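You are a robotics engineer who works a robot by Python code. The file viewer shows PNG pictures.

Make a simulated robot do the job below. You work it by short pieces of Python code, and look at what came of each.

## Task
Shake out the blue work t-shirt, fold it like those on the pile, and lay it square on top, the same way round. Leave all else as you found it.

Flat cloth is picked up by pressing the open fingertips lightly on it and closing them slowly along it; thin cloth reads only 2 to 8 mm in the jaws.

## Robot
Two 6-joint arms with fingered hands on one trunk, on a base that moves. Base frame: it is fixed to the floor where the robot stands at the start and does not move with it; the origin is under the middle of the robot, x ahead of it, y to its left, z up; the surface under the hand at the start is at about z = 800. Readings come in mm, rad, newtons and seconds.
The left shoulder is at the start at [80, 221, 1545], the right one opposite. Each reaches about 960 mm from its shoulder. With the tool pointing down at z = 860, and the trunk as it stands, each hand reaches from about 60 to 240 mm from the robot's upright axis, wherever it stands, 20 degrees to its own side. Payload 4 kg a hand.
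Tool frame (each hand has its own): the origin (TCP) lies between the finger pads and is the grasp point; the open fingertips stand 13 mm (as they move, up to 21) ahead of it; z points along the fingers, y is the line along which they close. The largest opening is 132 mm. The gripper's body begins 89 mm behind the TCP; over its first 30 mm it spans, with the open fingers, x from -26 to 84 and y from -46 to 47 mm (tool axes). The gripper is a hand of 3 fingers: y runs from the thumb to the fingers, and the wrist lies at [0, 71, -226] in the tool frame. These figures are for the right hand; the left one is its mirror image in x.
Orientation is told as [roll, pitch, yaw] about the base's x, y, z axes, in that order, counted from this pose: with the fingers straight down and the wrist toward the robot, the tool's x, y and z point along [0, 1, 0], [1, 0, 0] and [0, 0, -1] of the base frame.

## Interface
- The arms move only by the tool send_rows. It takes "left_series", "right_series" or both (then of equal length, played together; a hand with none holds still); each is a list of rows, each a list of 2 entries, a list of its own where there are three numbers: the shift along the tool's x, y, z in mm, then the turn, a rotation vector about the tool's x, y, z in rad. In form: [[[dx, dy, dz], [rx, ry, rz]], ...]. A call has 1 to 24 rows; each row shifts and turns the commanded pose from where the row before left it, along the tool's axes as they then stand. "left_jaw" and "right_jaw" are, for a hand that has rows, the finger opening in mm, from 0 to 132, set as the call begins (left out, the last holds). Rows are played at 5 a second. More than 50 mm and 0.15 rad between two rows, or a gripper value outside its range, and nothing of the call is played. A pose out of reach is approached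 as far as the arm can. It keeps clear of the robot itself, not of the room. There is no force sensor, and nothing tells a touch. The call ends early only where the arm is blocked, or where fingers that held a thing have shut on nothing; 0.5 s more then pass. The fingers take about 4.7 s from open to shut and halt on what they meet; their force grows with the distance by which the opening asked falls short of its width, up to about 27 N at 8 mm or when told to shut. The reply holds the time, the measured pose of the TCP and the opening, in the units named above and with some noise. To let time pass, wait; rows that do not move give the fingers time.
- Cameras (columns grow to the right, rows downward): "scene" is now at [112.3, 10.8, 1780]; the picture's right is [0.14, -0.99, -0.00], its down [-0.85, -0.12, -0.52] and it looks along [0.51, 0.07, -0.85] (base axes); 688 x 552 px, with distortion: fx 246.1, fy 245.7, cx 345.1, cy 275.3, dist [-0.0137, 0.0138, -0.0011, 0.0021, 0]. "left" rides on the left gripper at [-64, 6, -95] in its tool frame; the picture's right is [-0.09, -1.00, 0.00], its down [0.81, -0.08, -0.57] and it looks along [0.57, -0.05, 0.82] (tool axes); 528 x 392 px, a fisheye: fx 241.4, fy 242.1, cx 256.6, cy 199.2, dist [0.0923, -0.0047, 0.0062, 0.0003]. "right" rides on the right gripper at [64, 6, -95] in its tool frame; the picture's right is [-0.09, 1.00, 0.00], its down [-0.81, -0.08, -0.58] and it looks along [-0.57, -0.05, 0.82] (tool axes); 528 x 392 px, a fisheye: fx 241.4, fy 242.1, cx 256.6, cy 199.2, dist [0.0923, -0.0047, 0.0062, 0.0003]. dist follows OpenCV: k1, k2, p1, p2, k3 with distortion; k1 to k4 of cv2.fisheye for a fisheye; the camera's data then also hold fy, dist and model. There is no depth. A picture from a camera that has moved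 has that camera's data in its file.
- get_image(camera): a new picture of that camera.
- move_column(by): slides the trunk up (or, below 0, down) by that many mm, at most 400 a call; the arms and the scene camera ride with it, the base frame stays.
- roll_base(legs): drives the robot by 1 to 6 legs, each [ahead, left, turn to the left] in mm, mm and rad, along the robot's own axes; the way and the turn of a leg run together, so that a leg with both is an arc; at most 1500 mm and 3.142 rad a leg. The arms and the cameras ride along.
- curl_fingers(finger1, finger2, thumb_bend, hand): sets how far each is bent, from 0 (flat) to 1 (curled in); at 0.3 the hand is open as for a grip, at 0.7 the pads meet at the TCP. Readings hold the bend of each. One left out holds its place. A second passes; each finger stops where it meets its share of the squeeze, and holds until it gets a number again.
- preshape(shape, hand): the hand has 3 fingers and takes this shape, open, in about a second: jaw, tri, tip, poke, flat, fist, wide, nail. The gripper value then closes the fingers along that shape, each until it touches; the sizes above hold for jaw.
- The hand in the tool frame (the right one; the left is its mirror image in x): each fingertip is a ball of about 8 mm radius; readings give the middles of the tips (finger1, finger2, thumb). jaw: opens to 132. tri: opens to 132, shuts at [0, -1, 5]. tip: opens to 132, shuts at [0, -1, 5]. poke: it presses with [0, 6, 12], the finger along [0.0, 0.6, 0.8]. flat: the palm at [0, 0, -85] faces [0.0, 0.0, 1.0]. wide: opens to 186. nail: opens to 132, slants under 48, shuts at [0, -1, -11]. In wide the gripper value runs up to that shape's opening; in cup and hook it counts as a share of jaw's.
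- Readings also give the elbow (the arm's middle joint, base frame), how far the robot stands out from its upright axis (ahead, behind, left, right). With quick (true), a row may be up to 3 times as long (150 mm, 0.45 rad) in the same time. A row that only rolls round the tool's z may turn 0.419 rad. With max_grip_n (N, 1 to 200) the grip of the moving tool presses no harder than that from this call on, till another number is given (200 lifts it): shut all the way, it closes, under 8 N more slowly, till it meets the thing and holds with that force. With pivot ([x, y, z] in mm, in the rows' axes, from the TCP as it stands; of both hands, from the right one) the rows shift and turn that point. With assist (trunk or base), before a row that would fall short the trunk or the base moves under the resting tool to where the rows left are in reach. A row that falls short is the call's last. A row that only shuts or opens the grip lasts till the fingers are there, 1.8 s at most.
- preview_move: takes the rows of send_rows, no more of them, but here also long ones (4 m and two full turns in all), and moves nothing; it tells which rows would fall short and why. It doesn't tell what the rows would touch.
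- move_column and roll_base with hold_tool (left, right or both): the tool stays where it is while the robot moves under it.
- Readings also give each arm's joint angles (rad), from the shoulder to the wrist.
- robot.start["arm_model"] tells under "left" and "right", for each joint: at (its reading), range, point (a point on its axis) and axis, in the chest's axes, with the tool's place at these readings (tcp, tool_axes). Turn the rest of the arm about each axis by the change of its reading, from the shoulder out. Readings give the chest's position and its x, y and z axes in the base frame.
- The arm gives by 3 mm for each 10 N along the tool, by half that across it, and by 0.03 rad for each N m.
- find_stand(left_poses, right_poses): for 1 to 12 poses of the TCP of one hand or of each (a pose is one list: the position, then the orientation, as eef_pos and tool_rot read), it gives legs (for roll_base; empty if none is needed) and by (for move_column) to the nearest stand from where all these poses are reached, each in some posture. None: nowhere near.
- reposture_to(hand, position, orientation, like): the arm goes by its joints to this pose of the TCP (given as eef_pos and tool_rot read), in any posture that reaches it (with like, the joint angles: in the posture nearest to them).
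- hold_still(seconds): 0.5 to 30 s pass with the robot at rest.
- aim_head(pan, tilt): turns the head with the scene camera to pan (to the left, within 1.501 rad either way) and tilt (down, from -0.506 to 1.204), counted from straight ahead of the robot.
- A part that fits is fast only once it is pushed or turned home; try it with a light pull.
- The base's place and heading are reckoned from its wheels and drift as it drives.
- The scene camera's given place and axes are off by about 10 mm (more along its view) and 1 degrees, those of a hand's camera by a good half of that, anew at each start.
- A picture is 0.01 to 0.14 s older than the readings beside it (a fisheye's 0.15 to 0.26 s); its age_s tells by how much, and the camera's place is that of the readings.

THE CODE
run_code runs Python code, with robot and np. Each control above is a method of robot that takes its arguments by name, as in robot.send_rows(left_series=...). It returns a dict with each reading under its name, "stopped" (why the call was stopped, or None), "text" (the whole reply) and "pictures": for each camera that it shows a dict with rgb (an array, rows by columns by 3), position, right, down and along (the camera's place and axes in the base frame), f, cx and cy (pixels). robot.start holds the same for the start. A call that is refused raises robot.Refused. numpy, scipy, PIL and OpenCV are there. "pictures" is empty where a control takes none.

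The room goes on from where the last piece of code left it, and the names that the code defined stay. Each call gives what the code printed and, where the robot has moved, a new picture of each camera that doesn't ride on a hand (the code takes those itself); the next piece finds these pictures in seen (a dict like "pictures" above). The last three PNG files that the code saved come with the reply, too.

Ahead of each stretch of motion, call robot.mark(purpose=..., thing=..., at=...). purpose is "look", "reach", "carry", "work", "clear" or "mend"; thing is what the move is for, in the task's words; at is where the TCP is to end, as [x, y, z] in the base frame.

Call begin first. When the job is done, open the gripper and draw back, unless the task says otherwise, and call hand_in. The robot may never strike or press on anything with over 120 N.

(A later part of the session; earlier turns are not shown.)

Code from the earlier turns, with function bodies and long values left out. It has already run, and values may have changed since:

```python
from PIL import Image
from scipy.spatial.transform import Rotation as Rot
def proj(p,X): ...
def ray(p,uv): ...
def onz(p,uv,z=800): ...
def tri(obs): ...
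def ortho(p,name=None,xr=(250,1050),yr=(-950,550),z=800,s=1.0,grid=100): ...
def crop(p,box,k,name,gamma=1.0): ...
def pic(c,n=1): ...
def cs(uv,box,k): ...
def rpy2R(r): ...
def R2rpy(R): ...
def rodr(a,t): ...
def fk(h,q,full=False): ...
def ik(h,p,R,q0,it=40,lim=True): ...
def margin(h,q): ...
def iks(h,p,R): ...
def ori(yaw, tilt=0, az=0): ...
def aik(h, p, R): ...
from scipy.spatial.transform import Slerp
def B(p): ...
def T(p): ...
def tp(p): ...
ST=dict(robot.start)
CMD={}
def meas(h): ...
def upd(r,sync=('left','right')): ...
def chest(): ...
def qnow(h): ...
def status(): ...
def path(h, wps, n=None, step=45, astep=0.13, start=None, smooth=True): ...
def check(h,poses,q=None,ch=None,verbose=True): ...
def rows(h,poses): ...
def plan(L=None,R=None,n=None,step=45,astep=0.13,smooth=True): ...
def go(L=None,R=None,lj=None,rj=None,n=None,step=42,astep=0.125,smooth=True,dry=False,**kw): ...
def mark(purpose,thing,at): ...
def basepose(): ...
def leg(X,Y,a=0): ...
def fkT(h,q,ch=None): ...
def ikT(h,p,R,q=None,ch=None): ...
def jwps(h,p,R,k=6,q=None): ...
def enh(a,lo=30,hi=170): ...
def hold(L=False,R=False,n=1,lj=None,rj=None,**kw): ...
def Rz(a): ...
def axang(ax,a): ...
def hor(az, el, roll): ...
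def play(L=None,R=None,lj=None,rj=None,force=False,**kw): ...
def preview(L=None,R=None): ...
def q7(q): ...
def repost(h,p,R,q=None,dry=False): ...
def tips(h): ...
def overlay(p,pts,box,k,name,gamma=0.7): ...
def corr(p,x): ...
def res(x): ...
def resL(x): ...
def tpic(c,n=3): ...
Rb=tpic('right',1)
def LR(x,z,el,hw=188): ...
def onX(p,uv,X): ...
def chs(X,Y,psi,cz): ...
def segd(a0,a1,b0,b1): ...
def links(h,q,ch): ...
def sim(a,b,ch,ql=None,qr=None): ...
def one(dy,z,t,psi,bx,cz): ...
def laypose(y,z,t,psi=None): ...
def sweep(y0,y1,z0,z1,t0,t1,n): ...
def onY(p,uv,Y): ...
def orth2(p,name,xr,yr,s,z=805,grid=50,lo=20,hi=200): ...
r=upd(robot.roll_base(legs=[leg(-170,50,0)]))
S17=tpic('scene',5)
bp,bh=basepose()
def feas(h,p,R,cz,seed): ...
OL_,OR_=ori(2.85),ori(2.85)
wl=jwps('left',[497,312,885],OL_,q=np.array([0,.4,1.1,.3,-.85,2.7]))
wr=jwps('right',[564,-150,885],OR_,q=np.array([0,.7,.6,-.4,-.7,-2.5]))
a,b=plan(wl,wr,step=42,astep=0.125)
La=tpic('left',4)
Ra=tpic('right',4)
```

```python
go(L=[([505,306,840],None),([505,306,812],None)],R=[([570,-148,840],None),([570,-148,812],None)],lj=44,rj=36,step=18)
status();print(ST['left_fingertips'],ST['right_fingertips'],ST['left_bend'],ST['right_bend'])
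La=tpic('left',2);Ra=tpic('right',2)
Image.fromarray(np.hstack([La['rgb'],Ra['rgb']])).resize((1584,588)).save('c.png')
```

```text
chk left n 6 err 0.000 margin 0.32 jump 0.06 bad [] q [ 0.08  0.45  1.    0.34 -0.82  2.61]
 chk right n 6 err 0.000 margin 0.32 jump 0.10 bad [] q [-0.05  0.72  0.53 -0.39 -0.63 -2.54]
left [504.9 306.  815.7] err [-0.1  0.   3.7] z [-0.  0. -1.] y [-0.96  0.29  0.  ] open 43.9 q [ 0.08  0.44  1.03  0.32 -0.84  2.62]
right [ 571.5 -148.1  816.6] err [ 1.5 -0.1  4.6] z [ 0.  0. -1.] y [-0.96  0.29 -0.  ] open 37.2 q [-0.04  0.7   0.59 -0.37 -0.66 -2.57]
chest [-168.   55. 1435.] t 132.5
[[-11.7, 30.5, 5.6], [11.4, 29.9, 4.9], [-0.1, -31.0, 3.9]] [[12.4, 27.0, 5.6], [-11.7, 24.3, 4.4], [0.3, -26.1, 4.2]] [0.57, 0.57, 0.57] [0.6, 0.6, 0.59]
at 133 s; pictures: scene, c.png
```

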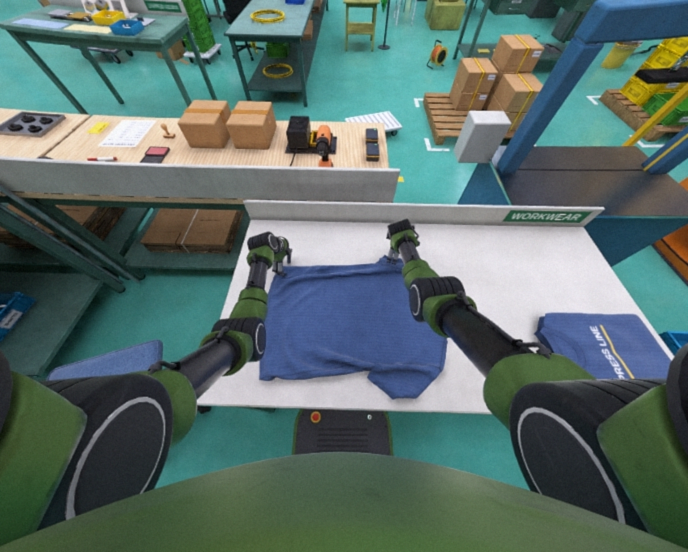

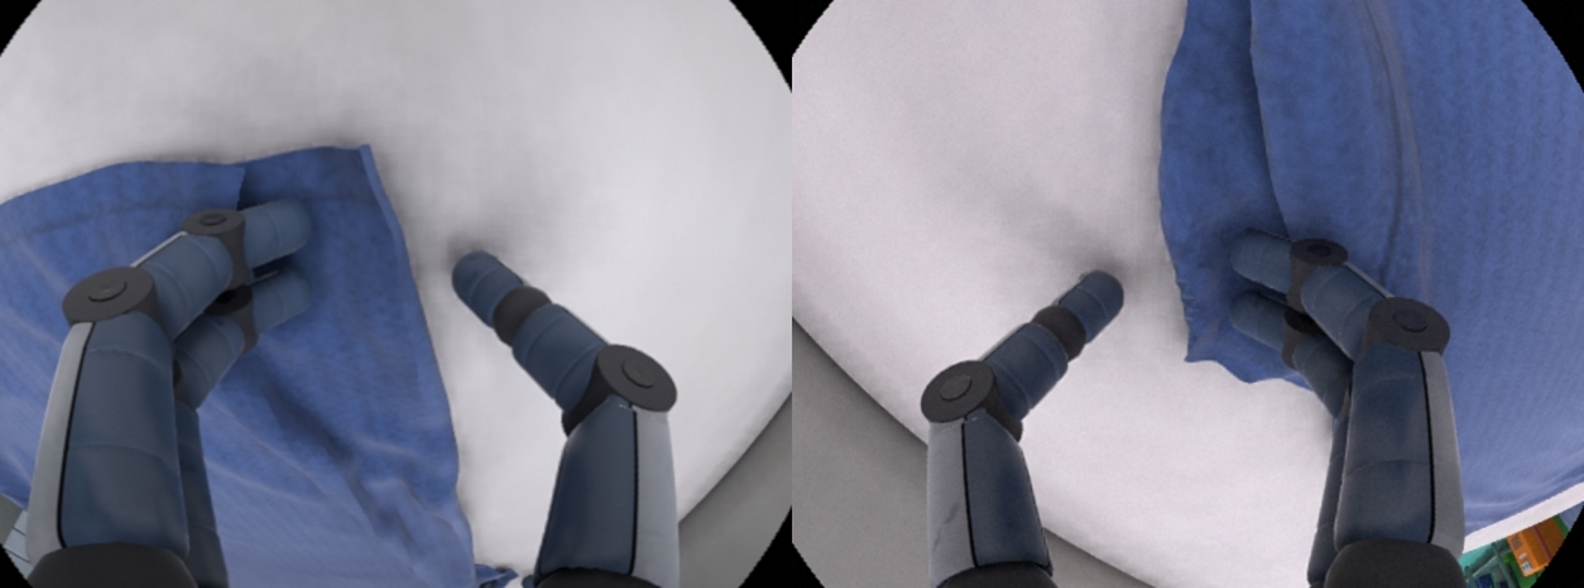

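```python
go(L=[([505,306,814],None)],R=[([570,-148,814.5],None)],lj=0,rj=0,n=3)
status();print(ST['left_fingertips'],ST['right_fingertips'])
La=tpic('left',2);Ra=tpic('right',2)
Image.fromarray(np.hstack([La['rgb'],Ra['rgb']])).resize((1584,588)).save('c.png')
```

```text
chk left n 3 err 0.000 margin 0.39 jump 0.05 bad [] q [ 0.08  0.46  0.99  0.34 -0.82  2.61]
 chk right n 3 err 0.000 margin 0.46 jump 0.10 bad [] q [-0.05  0.74  0.51 -0.39 -0.62 -2.54]
left [505.9 305.6 815.8] err [ 0.9 -0.4  1.8] z [ 0. -0. -1.] y [-0.96  0.29 -0.  ] open 0.0 q [ 0.08  0.44  1.04  0.33 -0.84  2.62]
right [ 571.8 -148.   816.3] err [ 1.8 -0.   1.8] z [ 0.01  0.   -1.  ] y [-0.96  0.29 -0.  ] open 0.0 q [-0.05  0.69  0.62 -0.37 -0.67 -2.57]
chest [-166.   55. 1435.] t 136.2
[[-11.9, 4.6, 5.0], [13.1, 5.4, 4.8], [0.1, -6.5, 4.1]] [[12.2, 6.3, 4.1], [-12.0, 3.7, 3.8], [0.1, -5.0, 4.4]]
at 137 s; pictures: scene, c.png
```

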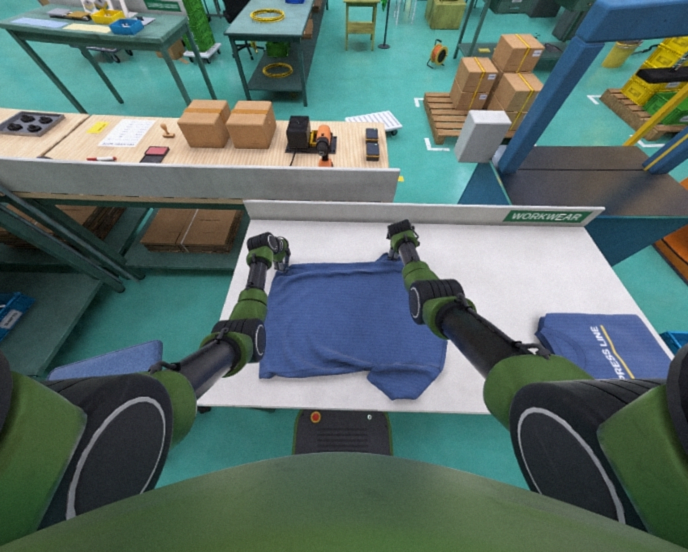

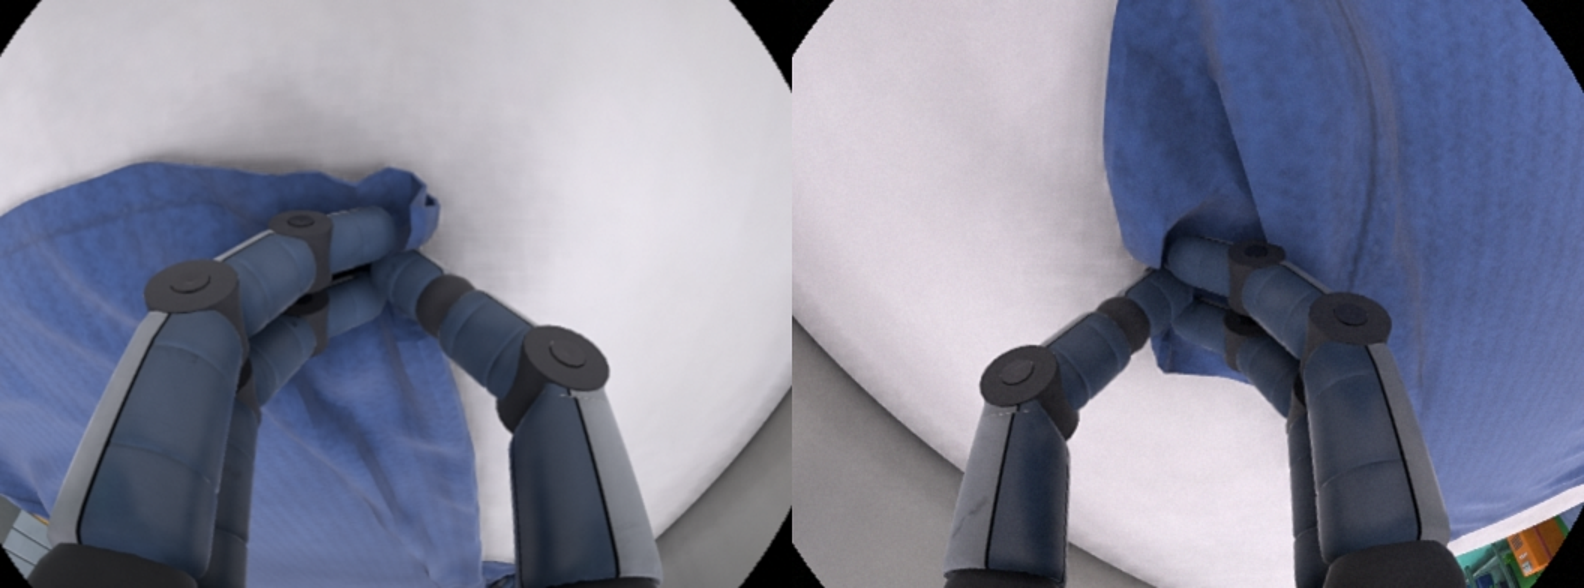

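```python
mark('work','far side of the t-shirt',[600,-148,875])
go(L=[([510,307,832],None),([522,309,850],None)],R=[([578,-148,842],None),([603,-148,875],None)],step=20)
status()
S19=tpic('scene',3);La=tpic('left',2);Ra=tpic('right',2)
Image.fromarray(np.hstack([La['rgb'],Ra['rgb']])).resize((1584,588)).save('c.png')
orth2(S19,'o.png',(-50,700),(-400,420),1.5,lo=30,hi=190);
```

```text
chk left n 5 err 0.000 margin 0.36 jump 0.02 bad [] q [ 0.08  0.49  1.05  0.31 -0.91  2.64]
 chk right n 5 err 0.000 margin 0.38 jump 0.05 bad [] q [-0.04  0.8   0.59 -0.33 -0.75 -2.62]
left [521.7 308.8 850.3] err [-0.3 -0.2  0.3] z [ 0. -0. -1.] y [-0.96  0.29 -0.  ] open 0.0 q [ 0.08  0.47  1.1   0.31 -0.92  2.65]
right [ 603.3 -148.3  874.9] err [ 0.3 -0.3 -0.1] z [ 0. -0. -1.] y [-0.96  0.29 -0.  ] open 0.0 q [-0.04  0.75  0.68 -0.32 -0.78 -2.64]
chest [-164.   55. 1435.] t 138.2
at 139 s; pictures: scene, c.png, o.png
```

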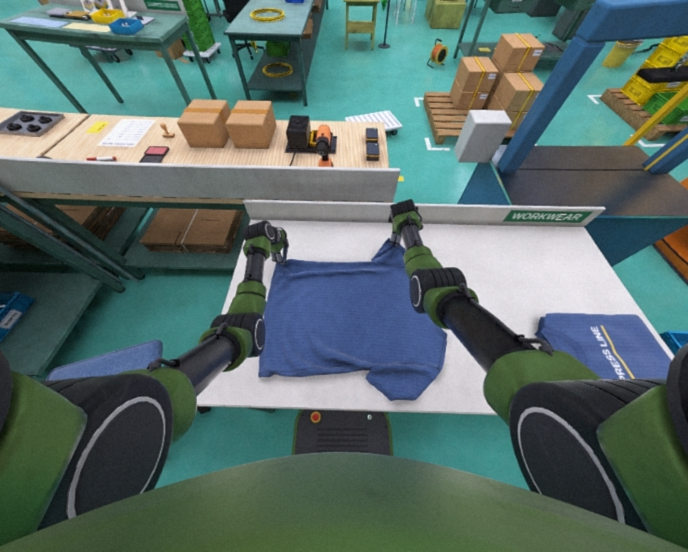

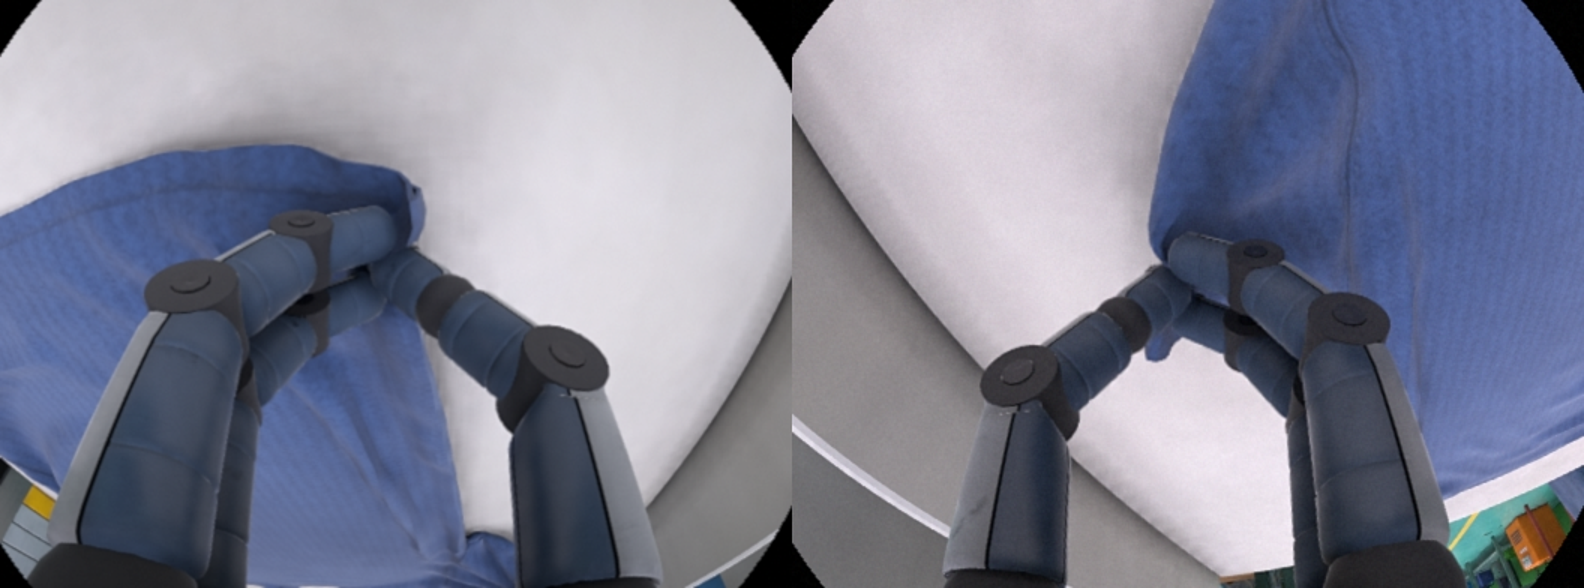

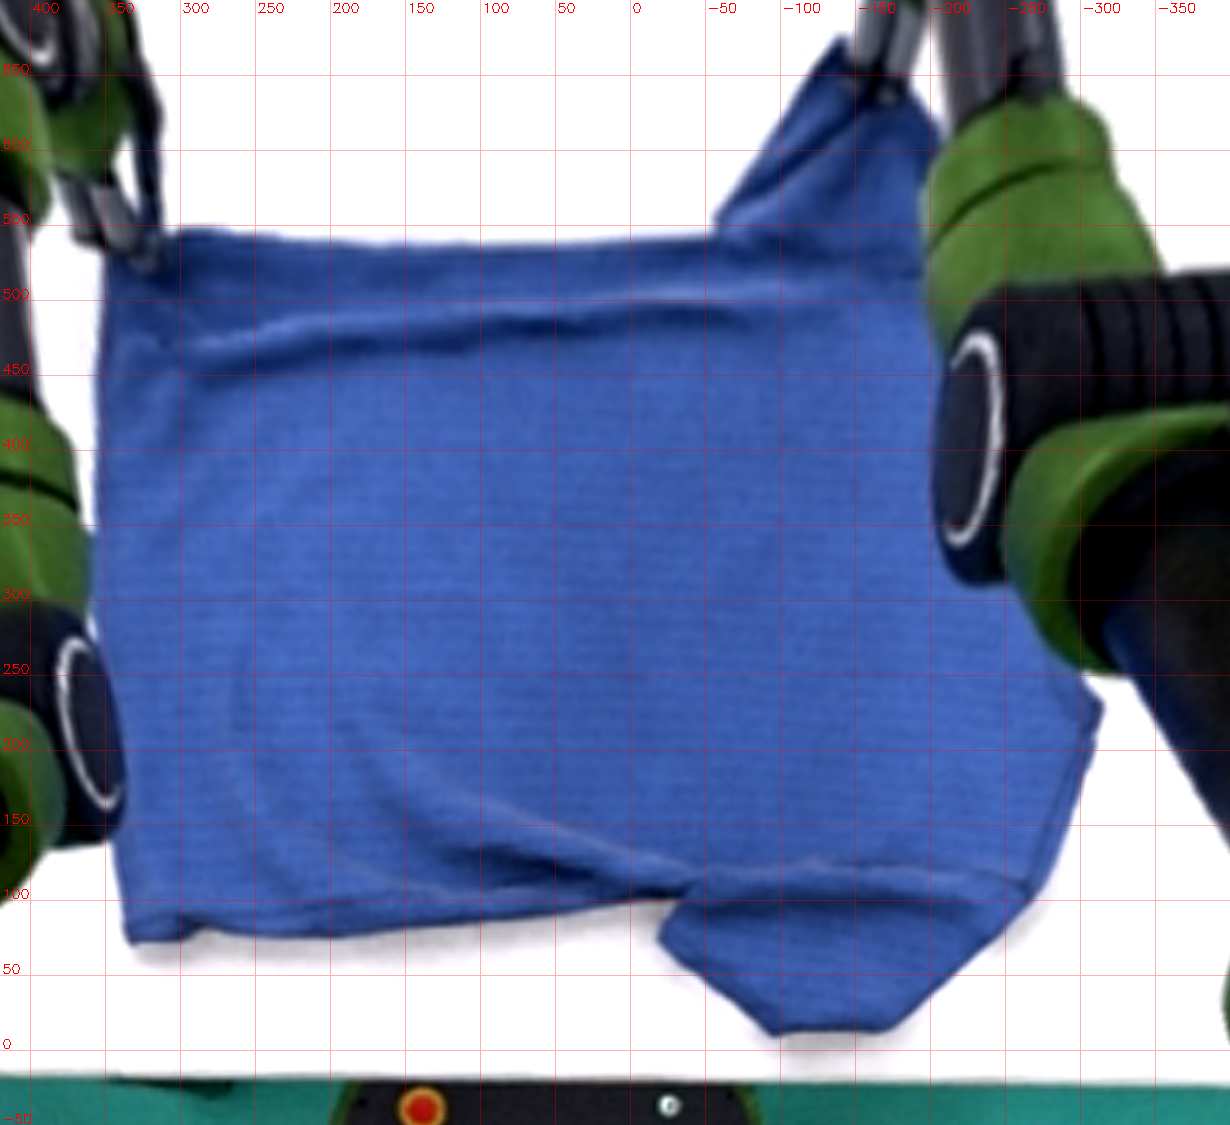

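```python
WL=[([495,310,872],ori(2.85,0.05)),([440,311,884],ori(2.85,0.2)),([392,311,866],ori(2.85,0.35)),([362,311,838],ori(2.85,0.45))]
WR=[([545,-150,935],ori(2.85,0.05)),([440,-152,962],ori(2.85,0.2)),([330,-153,915],ori(2.85,0.35)),([268,-153,845],ori(2.85,0.45))]
n=14
def arc(h,W,n):
    from scipy.interpolate import CubicSpline
    ps=np.array([CMD[h][0]]+[w[0] for w in W],float);Rs=[CMD[h][1]]+[w[1] for w in W];s=np.arange(len(ps))
    v=np.ones(n);v[0]=v[-1]=0.6;t=np.clip(np.cumsum(v)/v.sum()*s[-1],0,s[-1])
    return list(zip(CubicSpline(s,ps)(t),Slerp(s,Rot.from_matrix(np.array(Rs)))(t).as_matrix()))
a,b=arc('left',WL,n),arc('right',WR,n);print(sim(a,b,chest())[0])
mark('work','far side of the t-shirt',[260,-153,828])
play(a,b)
status()
S20=tpic('scene',3);La=tpic('left',2);Ra=tpic('right',2)
Image.fromarray(np.hstack([La['rgb'],Ra['rgb']])).resize((1584,588)).save('c.png')
orth2(S20,'o.png',(-50,600),(-400,420),1.5,z=810,lo=30,hi=190);
```

```text
err 0.000 0.000 marg 0.34 0.25 q5 0.55 0.50 clear 302
 chk left n 14 err 0.000 margin 0.34 jump 0.11 bad [] q [ 0.17 -0.2   1.74  0.71 -0.55  2.2 ]
 chk right n 14 err 0.000 margin 0.25 jump 0.21 bad [] q [-0.15 -0.48  1.97 -0.75 -0.5  -2.15]
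left [361.6 311.3 837.8] err [-0.4  0.3 -0.2] z [ 0.43  0.   -0.9 ] y [-0.86  0.29 -0.42] open 0.0 q [ 0.17 -0.21  1.75  0.71 -0.55  2.2 ]
right [ 267.7 -153.3  844.4] err [-0.3 -0.3 -0.6] z [ 0.44  0.   -0.9 ] y [-0.86  0.29 -0.42] open 0.0 q [-0.14 -0.49  1.97 -0.76 -0.49 -2.14]
chest [-168.   55. 1435.] t 142.4
at 143 s; pictures: scene, c.png, o.png
```

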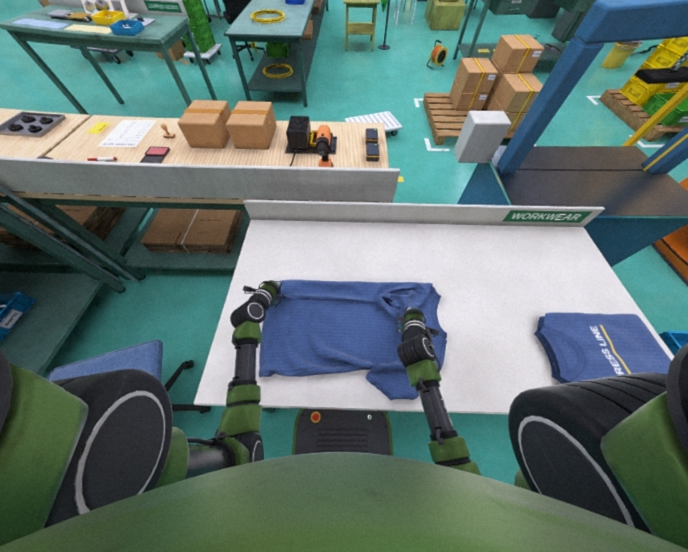

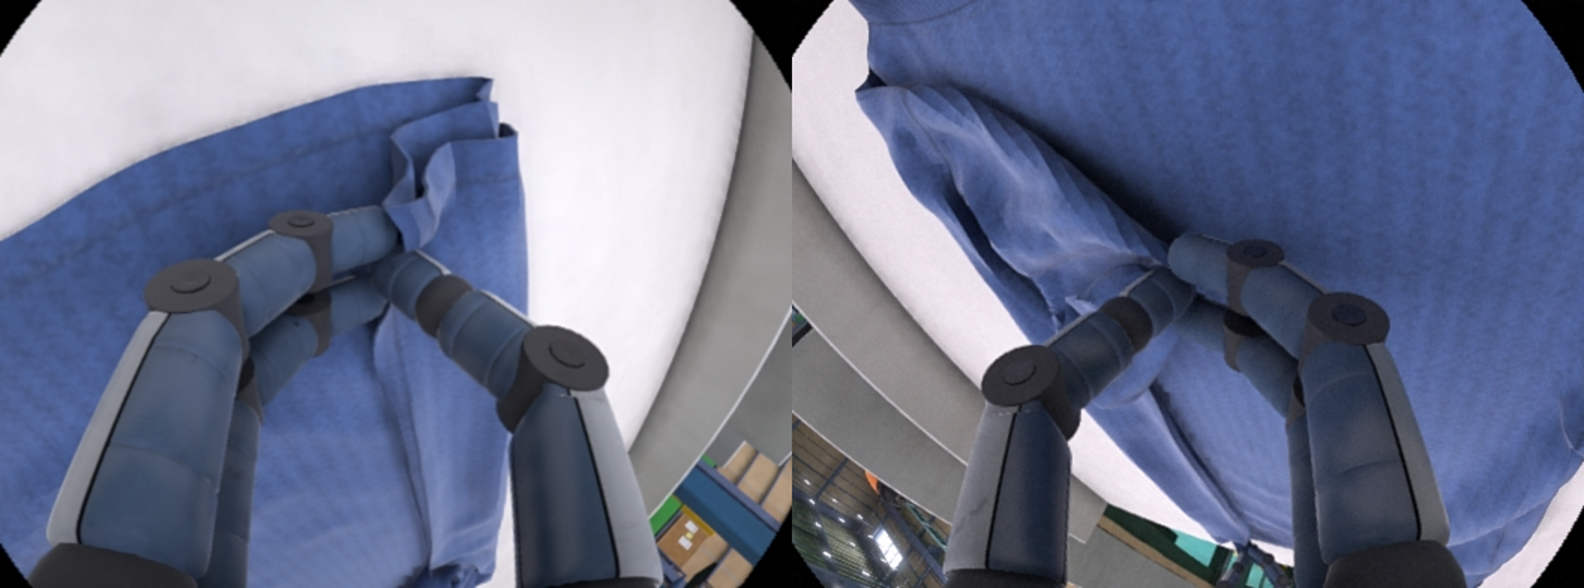

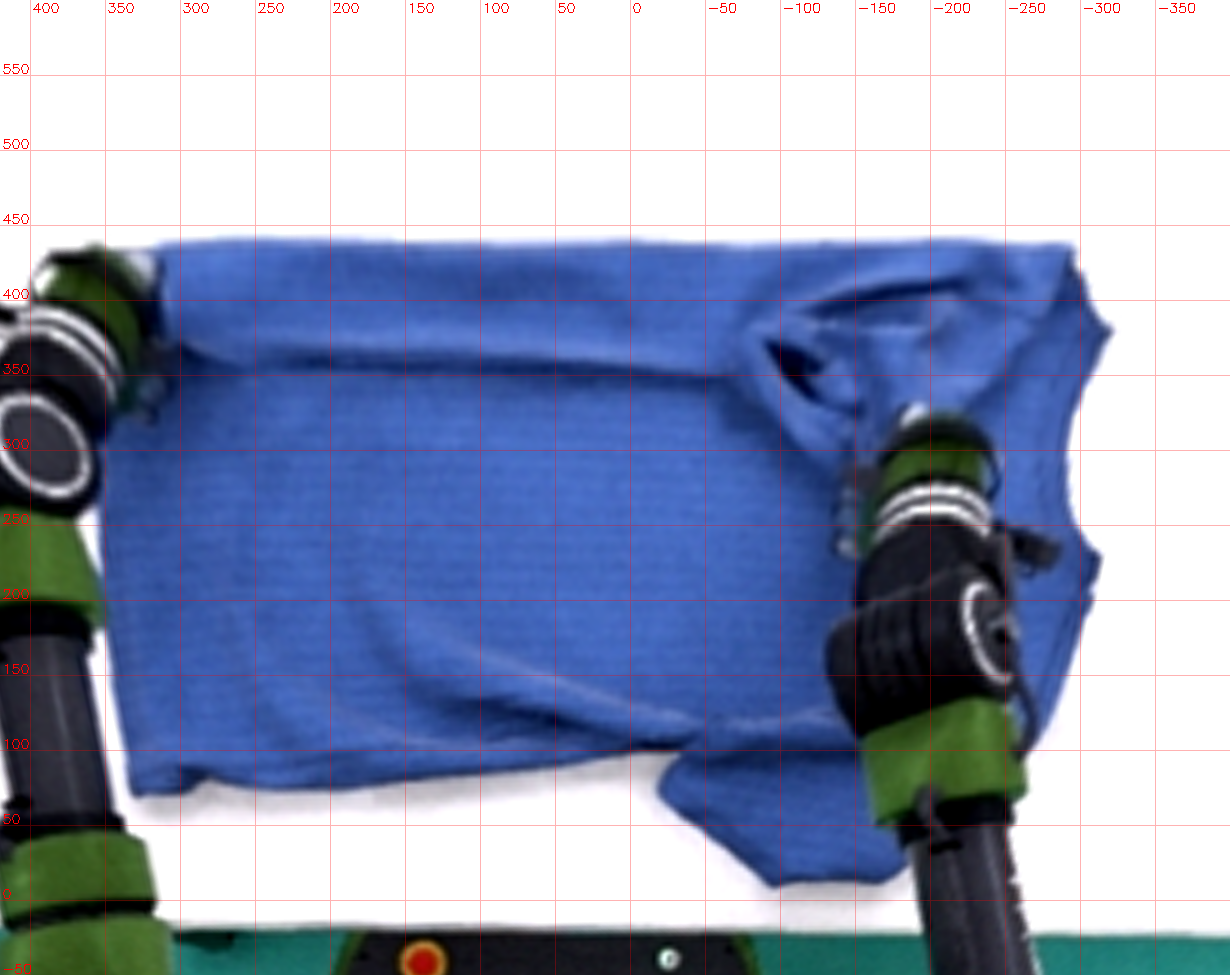

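```python
go(L=[([359,311,831],None)],R=[([263,-153,832],None)],n=2)
mark('clear','far side of the t-shirt',[240,-153,900])
hold(L=True,R=True,n=1,lj=30,rj=30)
go(L=[([348,312,850],None),([320,312,905],ori(2.85,0.3))],R=[([252,-153,851],None),([225,-150,905],ori(2.85,0.3))],step=28)
status()
S21=tpic('scene',3);La=tpic('left',2);Ra=tpic('right',2)
Image.fromarray(np.hstack([La['rgb'],Ra['rgb']])).resize((1584,588)).save('c.png')
orth2(S21,'o.png',(-50,600),(-400,420),1.5,z=810,lo=30,hi=190);
```

```text
chk left n 2 err 0.000 margin 0.82 jump 0.02 bad [] q [ 0.17 -0.2   1.72  0.74 -0.54  2.17]
 chk right n 2 err 0.000 margin 0.62 jump 0.03 bad [] q [-0.15 -0.48  1.93 -0.81 -0.47 -2.09]
 chk left n 1 err 0.000 margin 0.83 jump 0.02 bad [] q [ 0.17 -0.2   1.72  0.74 -0.54  2.17]
 chk right n 1 err 0.000 margin 0.64 jump 0.02 bad [] q [-0.15 -0.48  1.93 -0.81 -0.47 -2.09]
 chk left n 4 err 0.000 margin 0.49 jump 0.14 bad [] q [ 0.18 -0.24  2.03  0.45 -0.9   2.51]
 chk right n 4 err 0.000 margin 0.33 jump 0.15 bad [] q [-0.18 -0.53  2.23 -0.48 -0.82 -2.46]
left [319.2 311.7 905. ] err [-0.8 -0.3  0. ] z [ 0.3   0.   -0.96] y [-0.92  0.29 -0.28] open 30.5 q [ 0.18 -0.25  2.05  0.44 -0.89  2.51]
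right [ 225.5 -150.1  904.3] err [ 0.5 -0.1 -0.7] z [ 0.3  -0.   -0.95] y [-0.91  0.29 -0.29] open 28.9 q [-0.18 -0.55  2.24 -0.5  -0.81 -2.44]
chest [-168.   55. 1435.] t 149.9
at 150 s; pictures: scene, c.png, o.png
```

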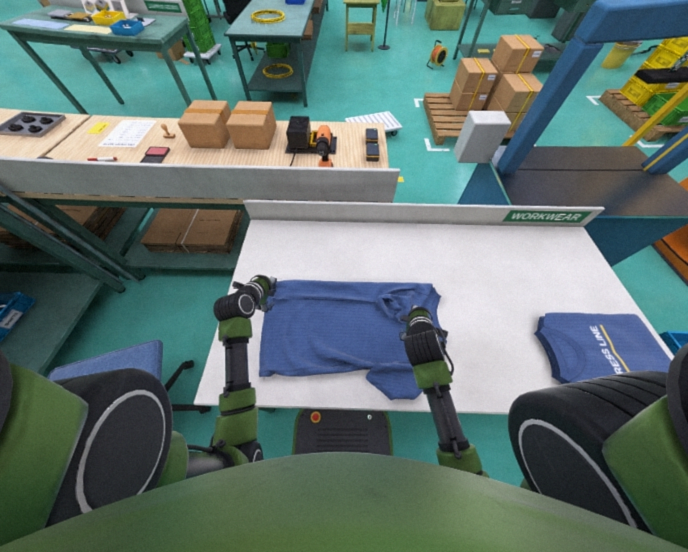

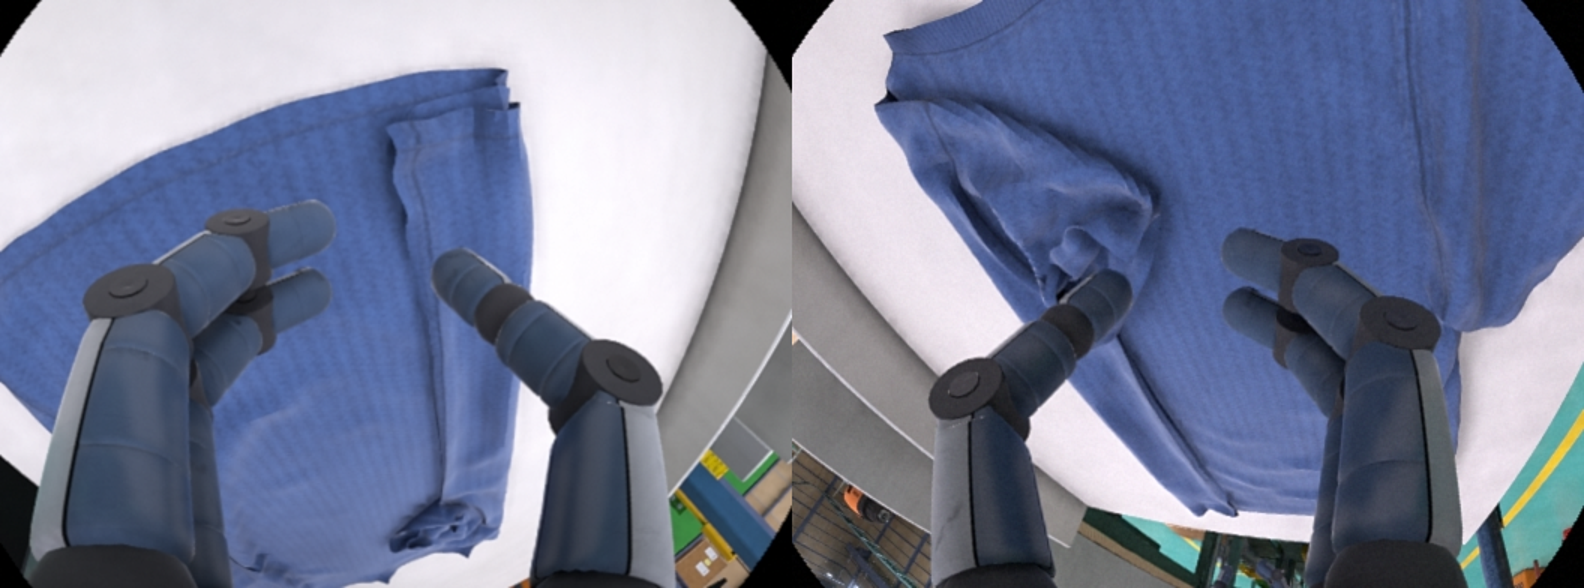

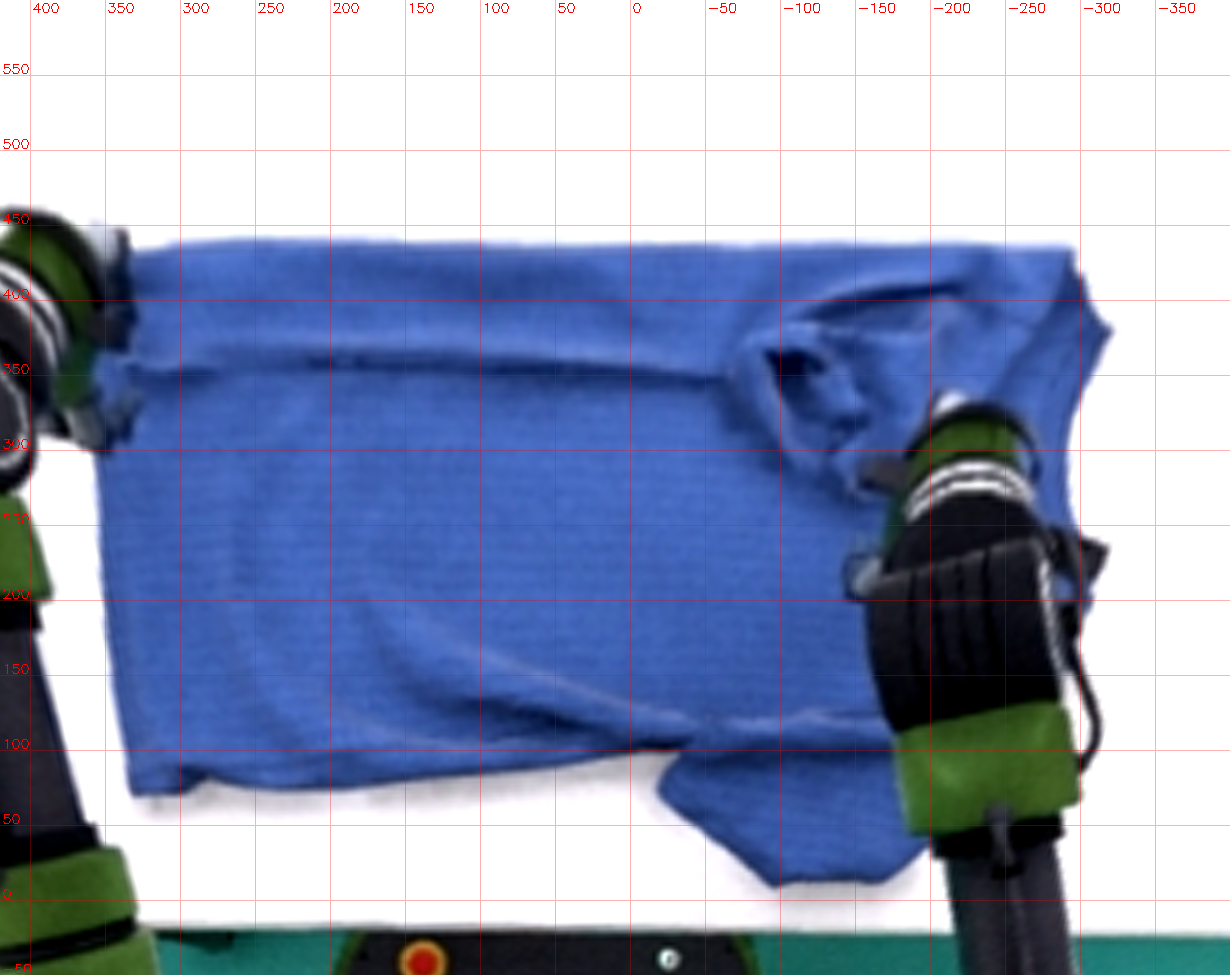

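```python
Ra=tpic('right',6);La=tpic('left',6)
orth2(Ra,'r.png',(220,470),(-340,-20),4,z=815,lo=10,hi=170)
orth2(S21,'o.png',(220,470),(-340,-20),4,z=815,lo=20,hi=180)
crop(La,(230,300,360,392),9,'l.png',0.8)
```

```text
at 150 s; pictures: r.png, o.png, l.png
```

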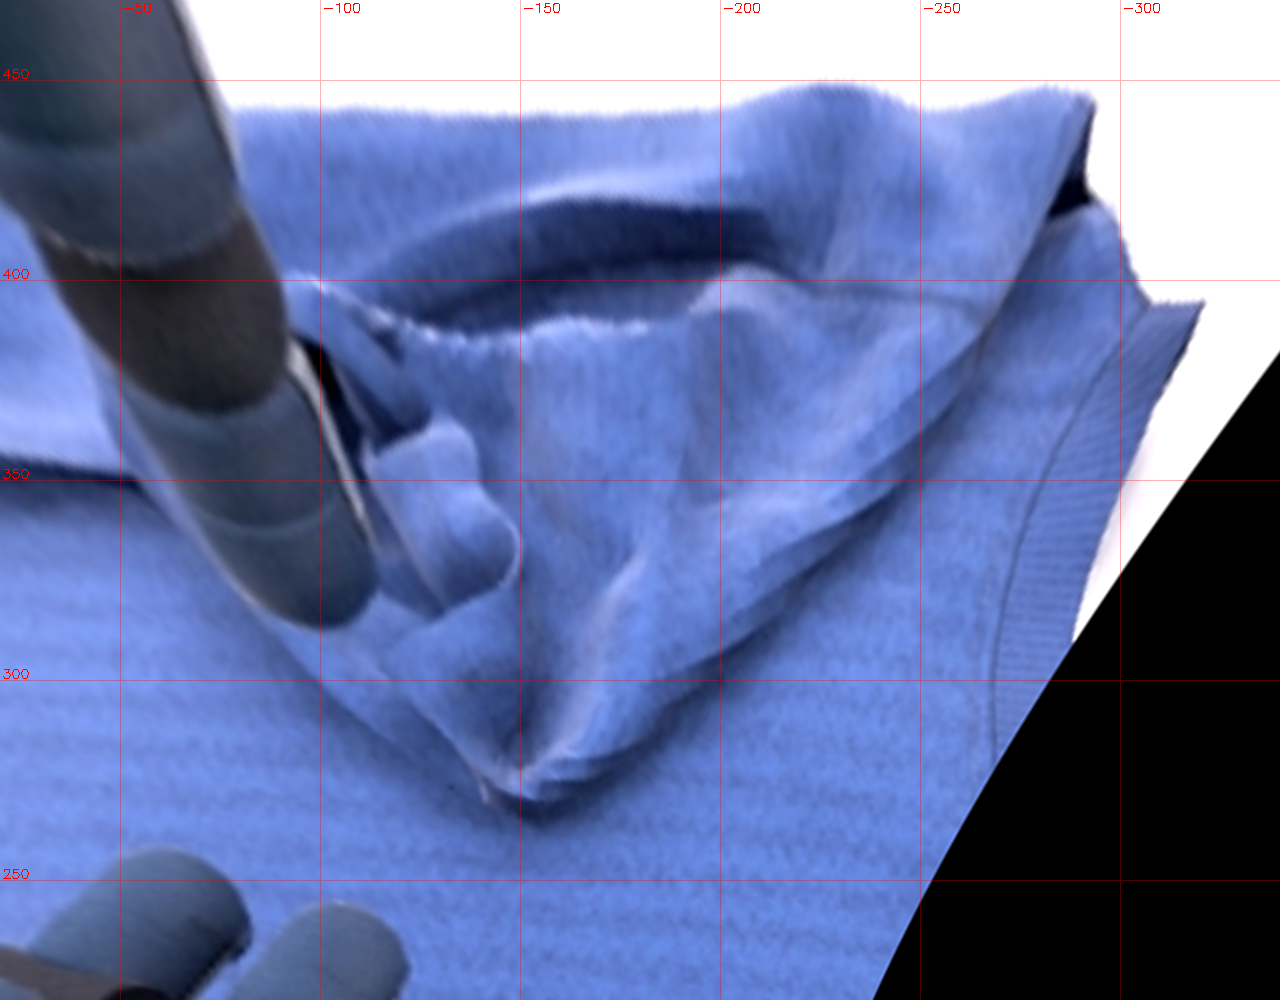

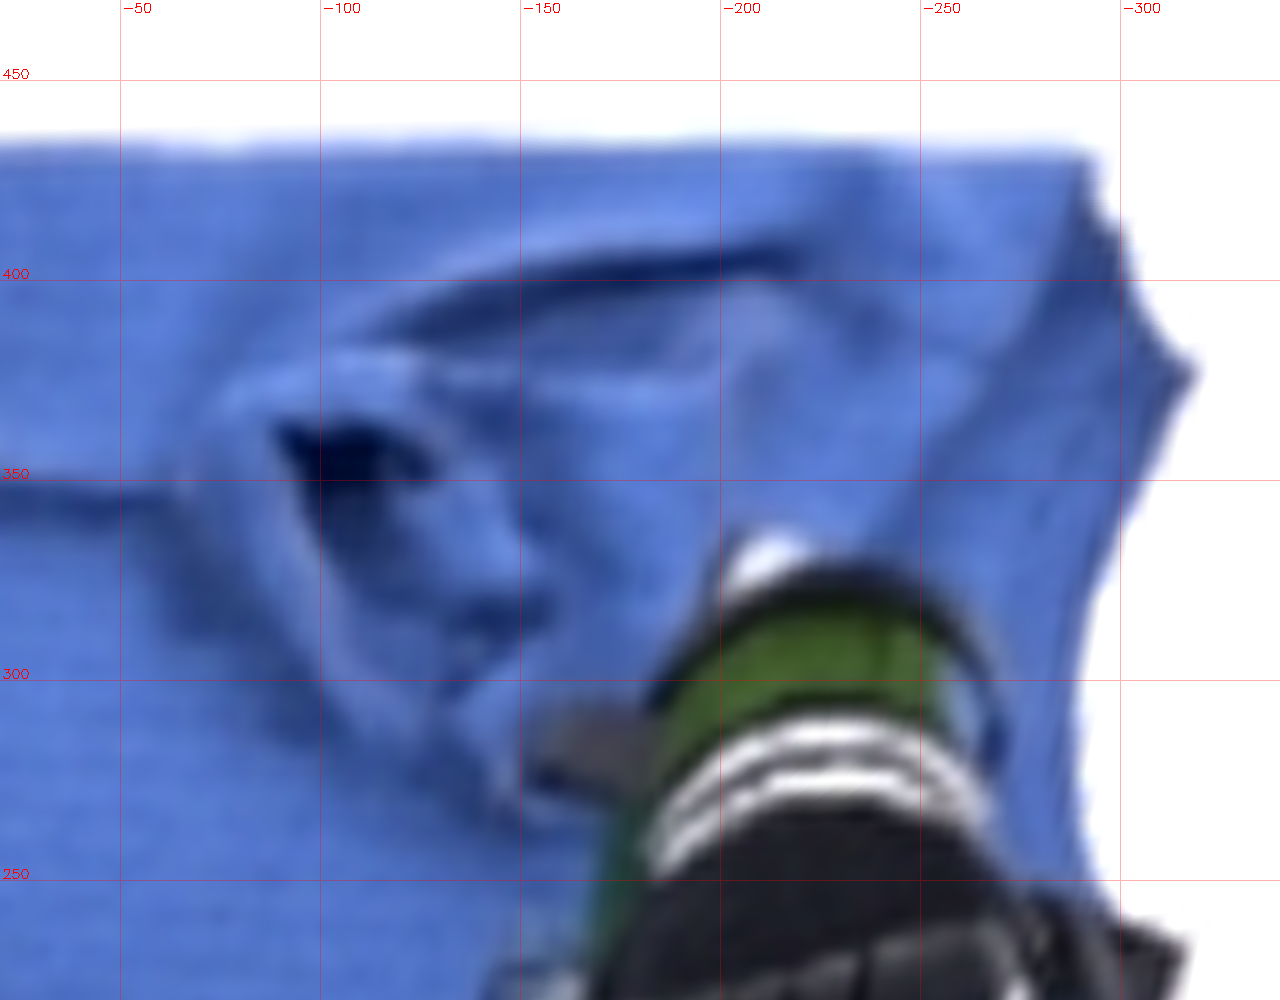

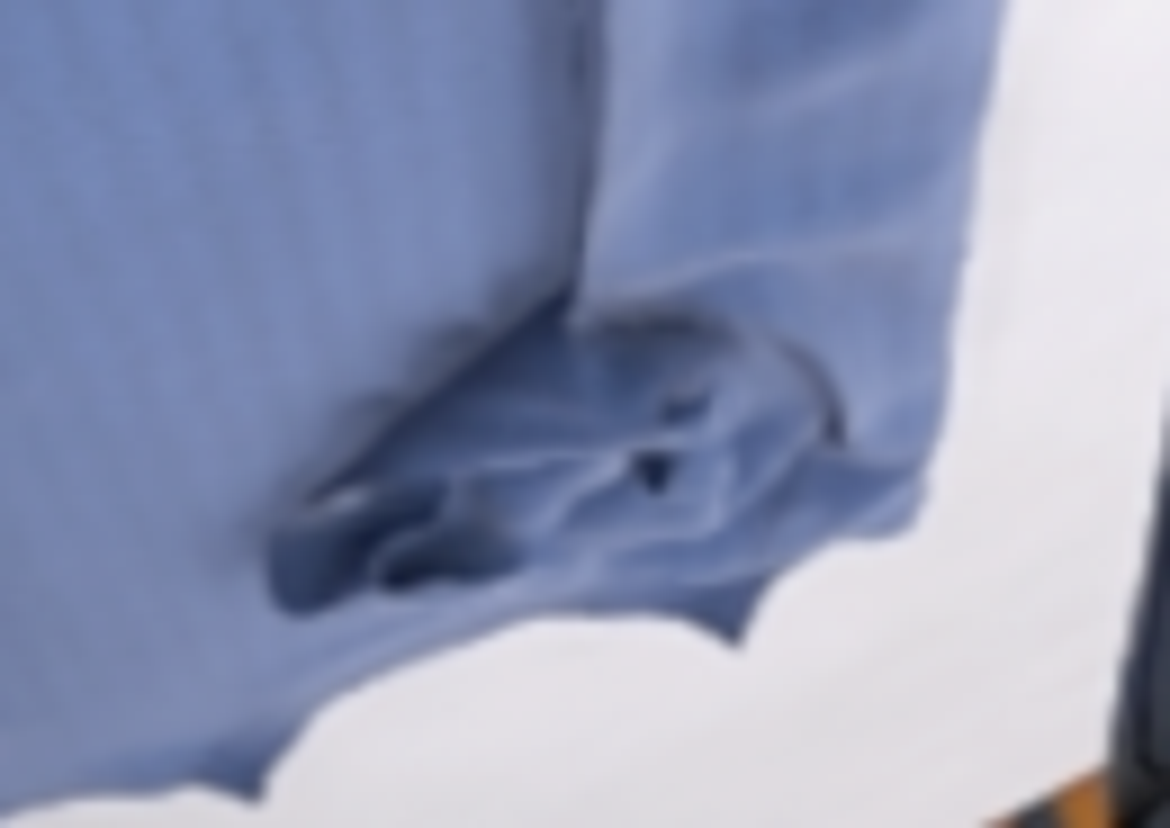

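```python
q=dict(Ra);q['rgb']=enh(Ra['rgb'],10,170);crop(q,(50,50,280,260),5.5,'r.png')
def ouv(p,X,Y,z): return proj(p,[X,Y,z])[0]
for n,a,b in [('flap corner',(330,-150),(318,-158)),('hole top',(385,-96),(362,-88)),('tip',(272,-142),(270,-143)),('flap far',(363,-135),(352,-132))]:
    X,e=tri([(Ra,ouv(Ra,*a,815)),(S21,ouv(S21,*b,815))]);print(n,X.round(),np.round(e,1))
for n,a,b in [('flap corner',(330,-150),(380,575)),('tip',(275,-150),(290,605)),('hole top',(385,-96),(660,440))]:
    X,e=tri([(Ra,ouv(Ra,*a,815)),(La,cs(b,(230,300),9))]);print(n,X.round(),np.round(e,1))
```

```text
flap corner [ 312. -155.  832.] [2.1 2.1]
hole top [370. -94. 817.] [10.2 10.2]
tip [ 270. -143.  817.] [0.8 0.8]
flap far [ 354. -134.  818.] [4.5 4.5]
flap corner [ 294. -157.  836.] [13.3 13.3]
tip [ 265. -154.  828.] [2.5 2.5]
hole top [ 352. -112.  839.] [2.5 2.5]
at 150 s; pictures: r.png
```

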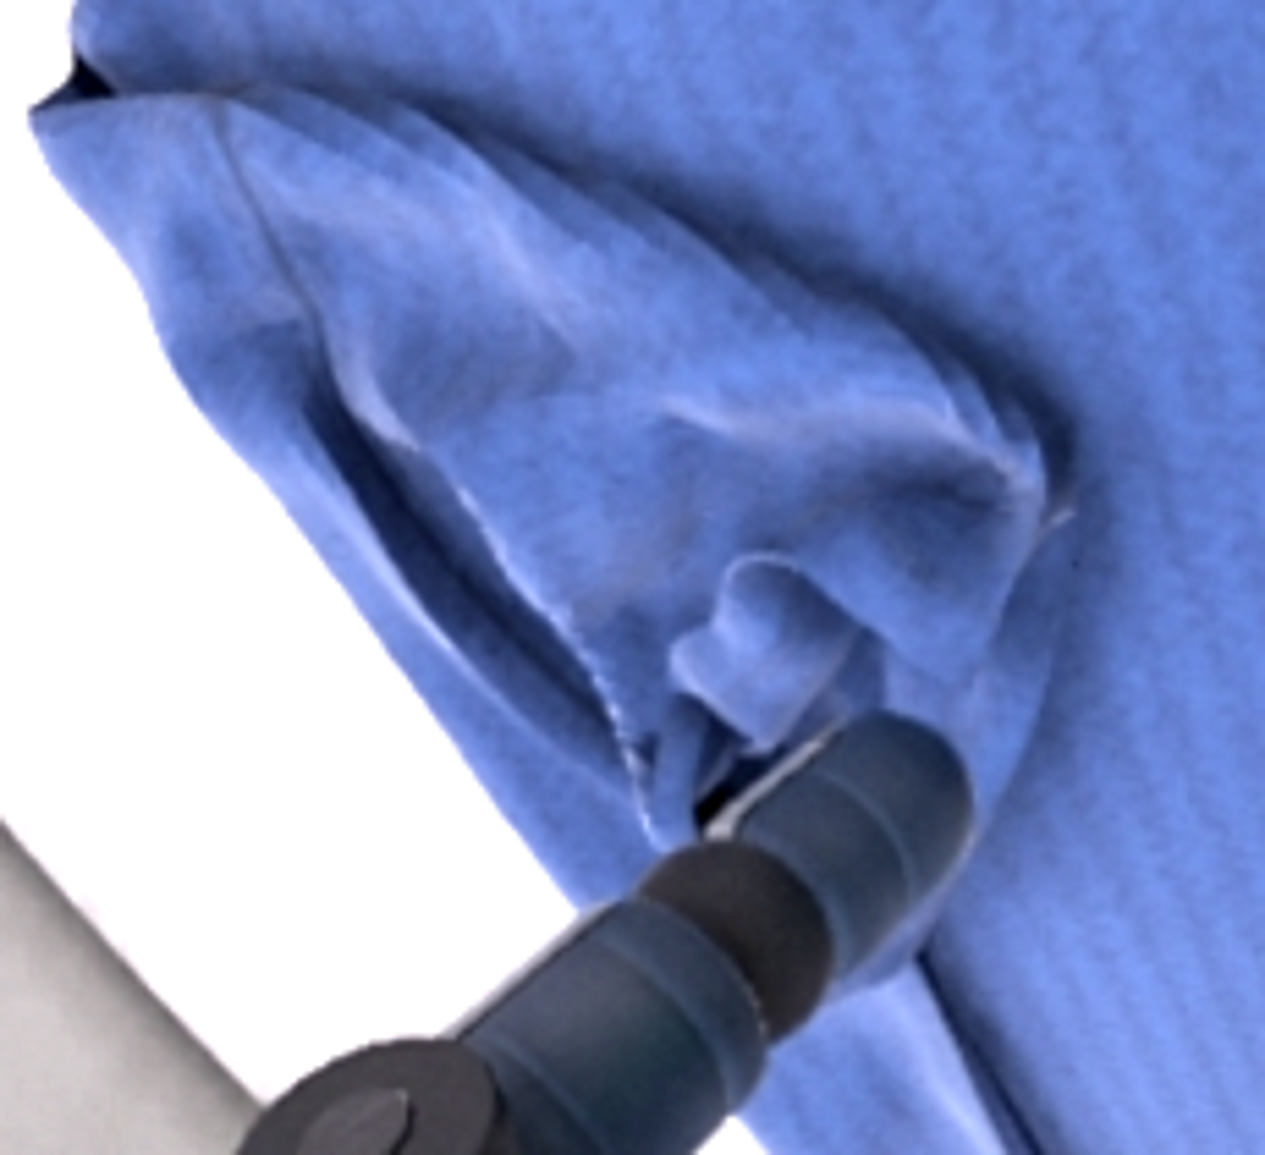

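```python
Rt=ori(2.6,0.0)
mark('work','far sleeve of the t-shirt',[330,-138,831])
WR=[([310,-140,880],ori(2.7,0.1)),([331,-138,858],Rt),([331,-138,831],Rt)]
WL=[([220,312,905],ori(2.85,0.15)),([130,308,895],ori(2.85,0.05)),([84,305,885],ori(2.85,0))]
go(L=WL,R=WR,rj=40,lj=46,step=32)
Ra=tpic('right',2)
hold(R=True,n=1,rj=0)
go(R=[([325,-133,846],None),([305,-118,852],None)],step=16)
status()
Rb=tpic('right',2);S22=tpic('scene',3);La=tpic('left',4)
Image.fromarray(np.hstack([Ra['rgb'],Rb['rgb']])).resize((1584,588)).save('c.png')
orth2(S22,'o.png',(-50,600),(-400,420),1.5,z=810,lo=30,hi=190);
orth2(La,'l.png',(0,220),(100,400),4,z=805,lo=20,hi=200);
```

```text
chk left n 9 err 0.000 margin 0.22 jump 0.06 bad [] q [ 0.39 -0.73  2.35  0.48 -1.11  2.34]
 chk right n 9 err 0.000 margin 0.36 jump 0.09 bad [] q [-0.16 -0.04  1.72 -0.48 -1.16 -2.35]
t: 151.5
left_eef_pos: [446.4, 278.2, 904.0]
left_tool_rot: [-0.037, 0.129, 3.039]
left_opening: 46.0
left_shape: jaw
left_bend: [0.56, 0.56, 0.56]
left_fingertips: [[-12.2, 30.5, 5.1], [11.5, 31.5, 5.1], [0.0, -31.9, 3.4]]
left_joint angles: [0.257, -0.478, 0.0, 2.258, 0.436, -1.066, 2.496]
left_elbow: [39.0, 128.0, 1085.0]
left hand out of reach, approached as far as the arm can: row 5 (row 5: the arm would meet the robot's body; short by 16.0 mm and 0.017 rad)
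right_eef_pos: [635.2, -146.1, 880.8]
right_tool_rot: [-0.045, 0.099, 2.89]
right_opening: 38.5
right_shape: jaw
right_bend: [0.58, 0.58, 0.58]
right_fingertips: [[12.3, 28.8, 4.5], [-11.1, 27.3, 6.5], [0.5, -28.4, 3.5]]
right_joint angles: [-0.159, -0.188, 0.0, 1.983, -0.44, -1.119, -2.459]
right_elbow: [222.0, -255.0, 1060.0]
left joints allow a turn about the tool's z of: [0.0, -0.349]
right joints allow a turn about the tool's z of: [1.396, -0.349]
trunk travel left (down, up): [-688.0, 152.0]
robot x, y, heading: [130.0, -43.0, 0.201]
stands out: [540.0, 290.0, 340.0, 300.0]
chest position: [131.1, -42.8, 1435.1]
chest axes: [[0.9793, 0.2025, -0.0009], [-0.2025, 0.9793, -0.0001], [0.0009, 0.0003, 1.0]]
head pan, tilt: [-0.002, 1.0]
Traceback (most recent call last):
  File "code60", line 6, in <module>
    go(L=WL,R=WR,rj=40,lj=46,step=32)
    ~~^^^^^^^^^^^^^^^^^^^^^^^^^^^^^^^
  File "code6", line 78, in go
    return play(a,b,lj,rj,**kw)
  File "code19", line 22, in play
    print(r['text']);upd(r);raise RuntimeError('ended short, off %.0f'%off)
                            ^^^^^^^^^^^^^^^^^^^^^^^^^^^^^^^^^^^^^^^^^^^^^^^
RuntimeError: ended short, off 119
at 152 s; pictures: scene
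```

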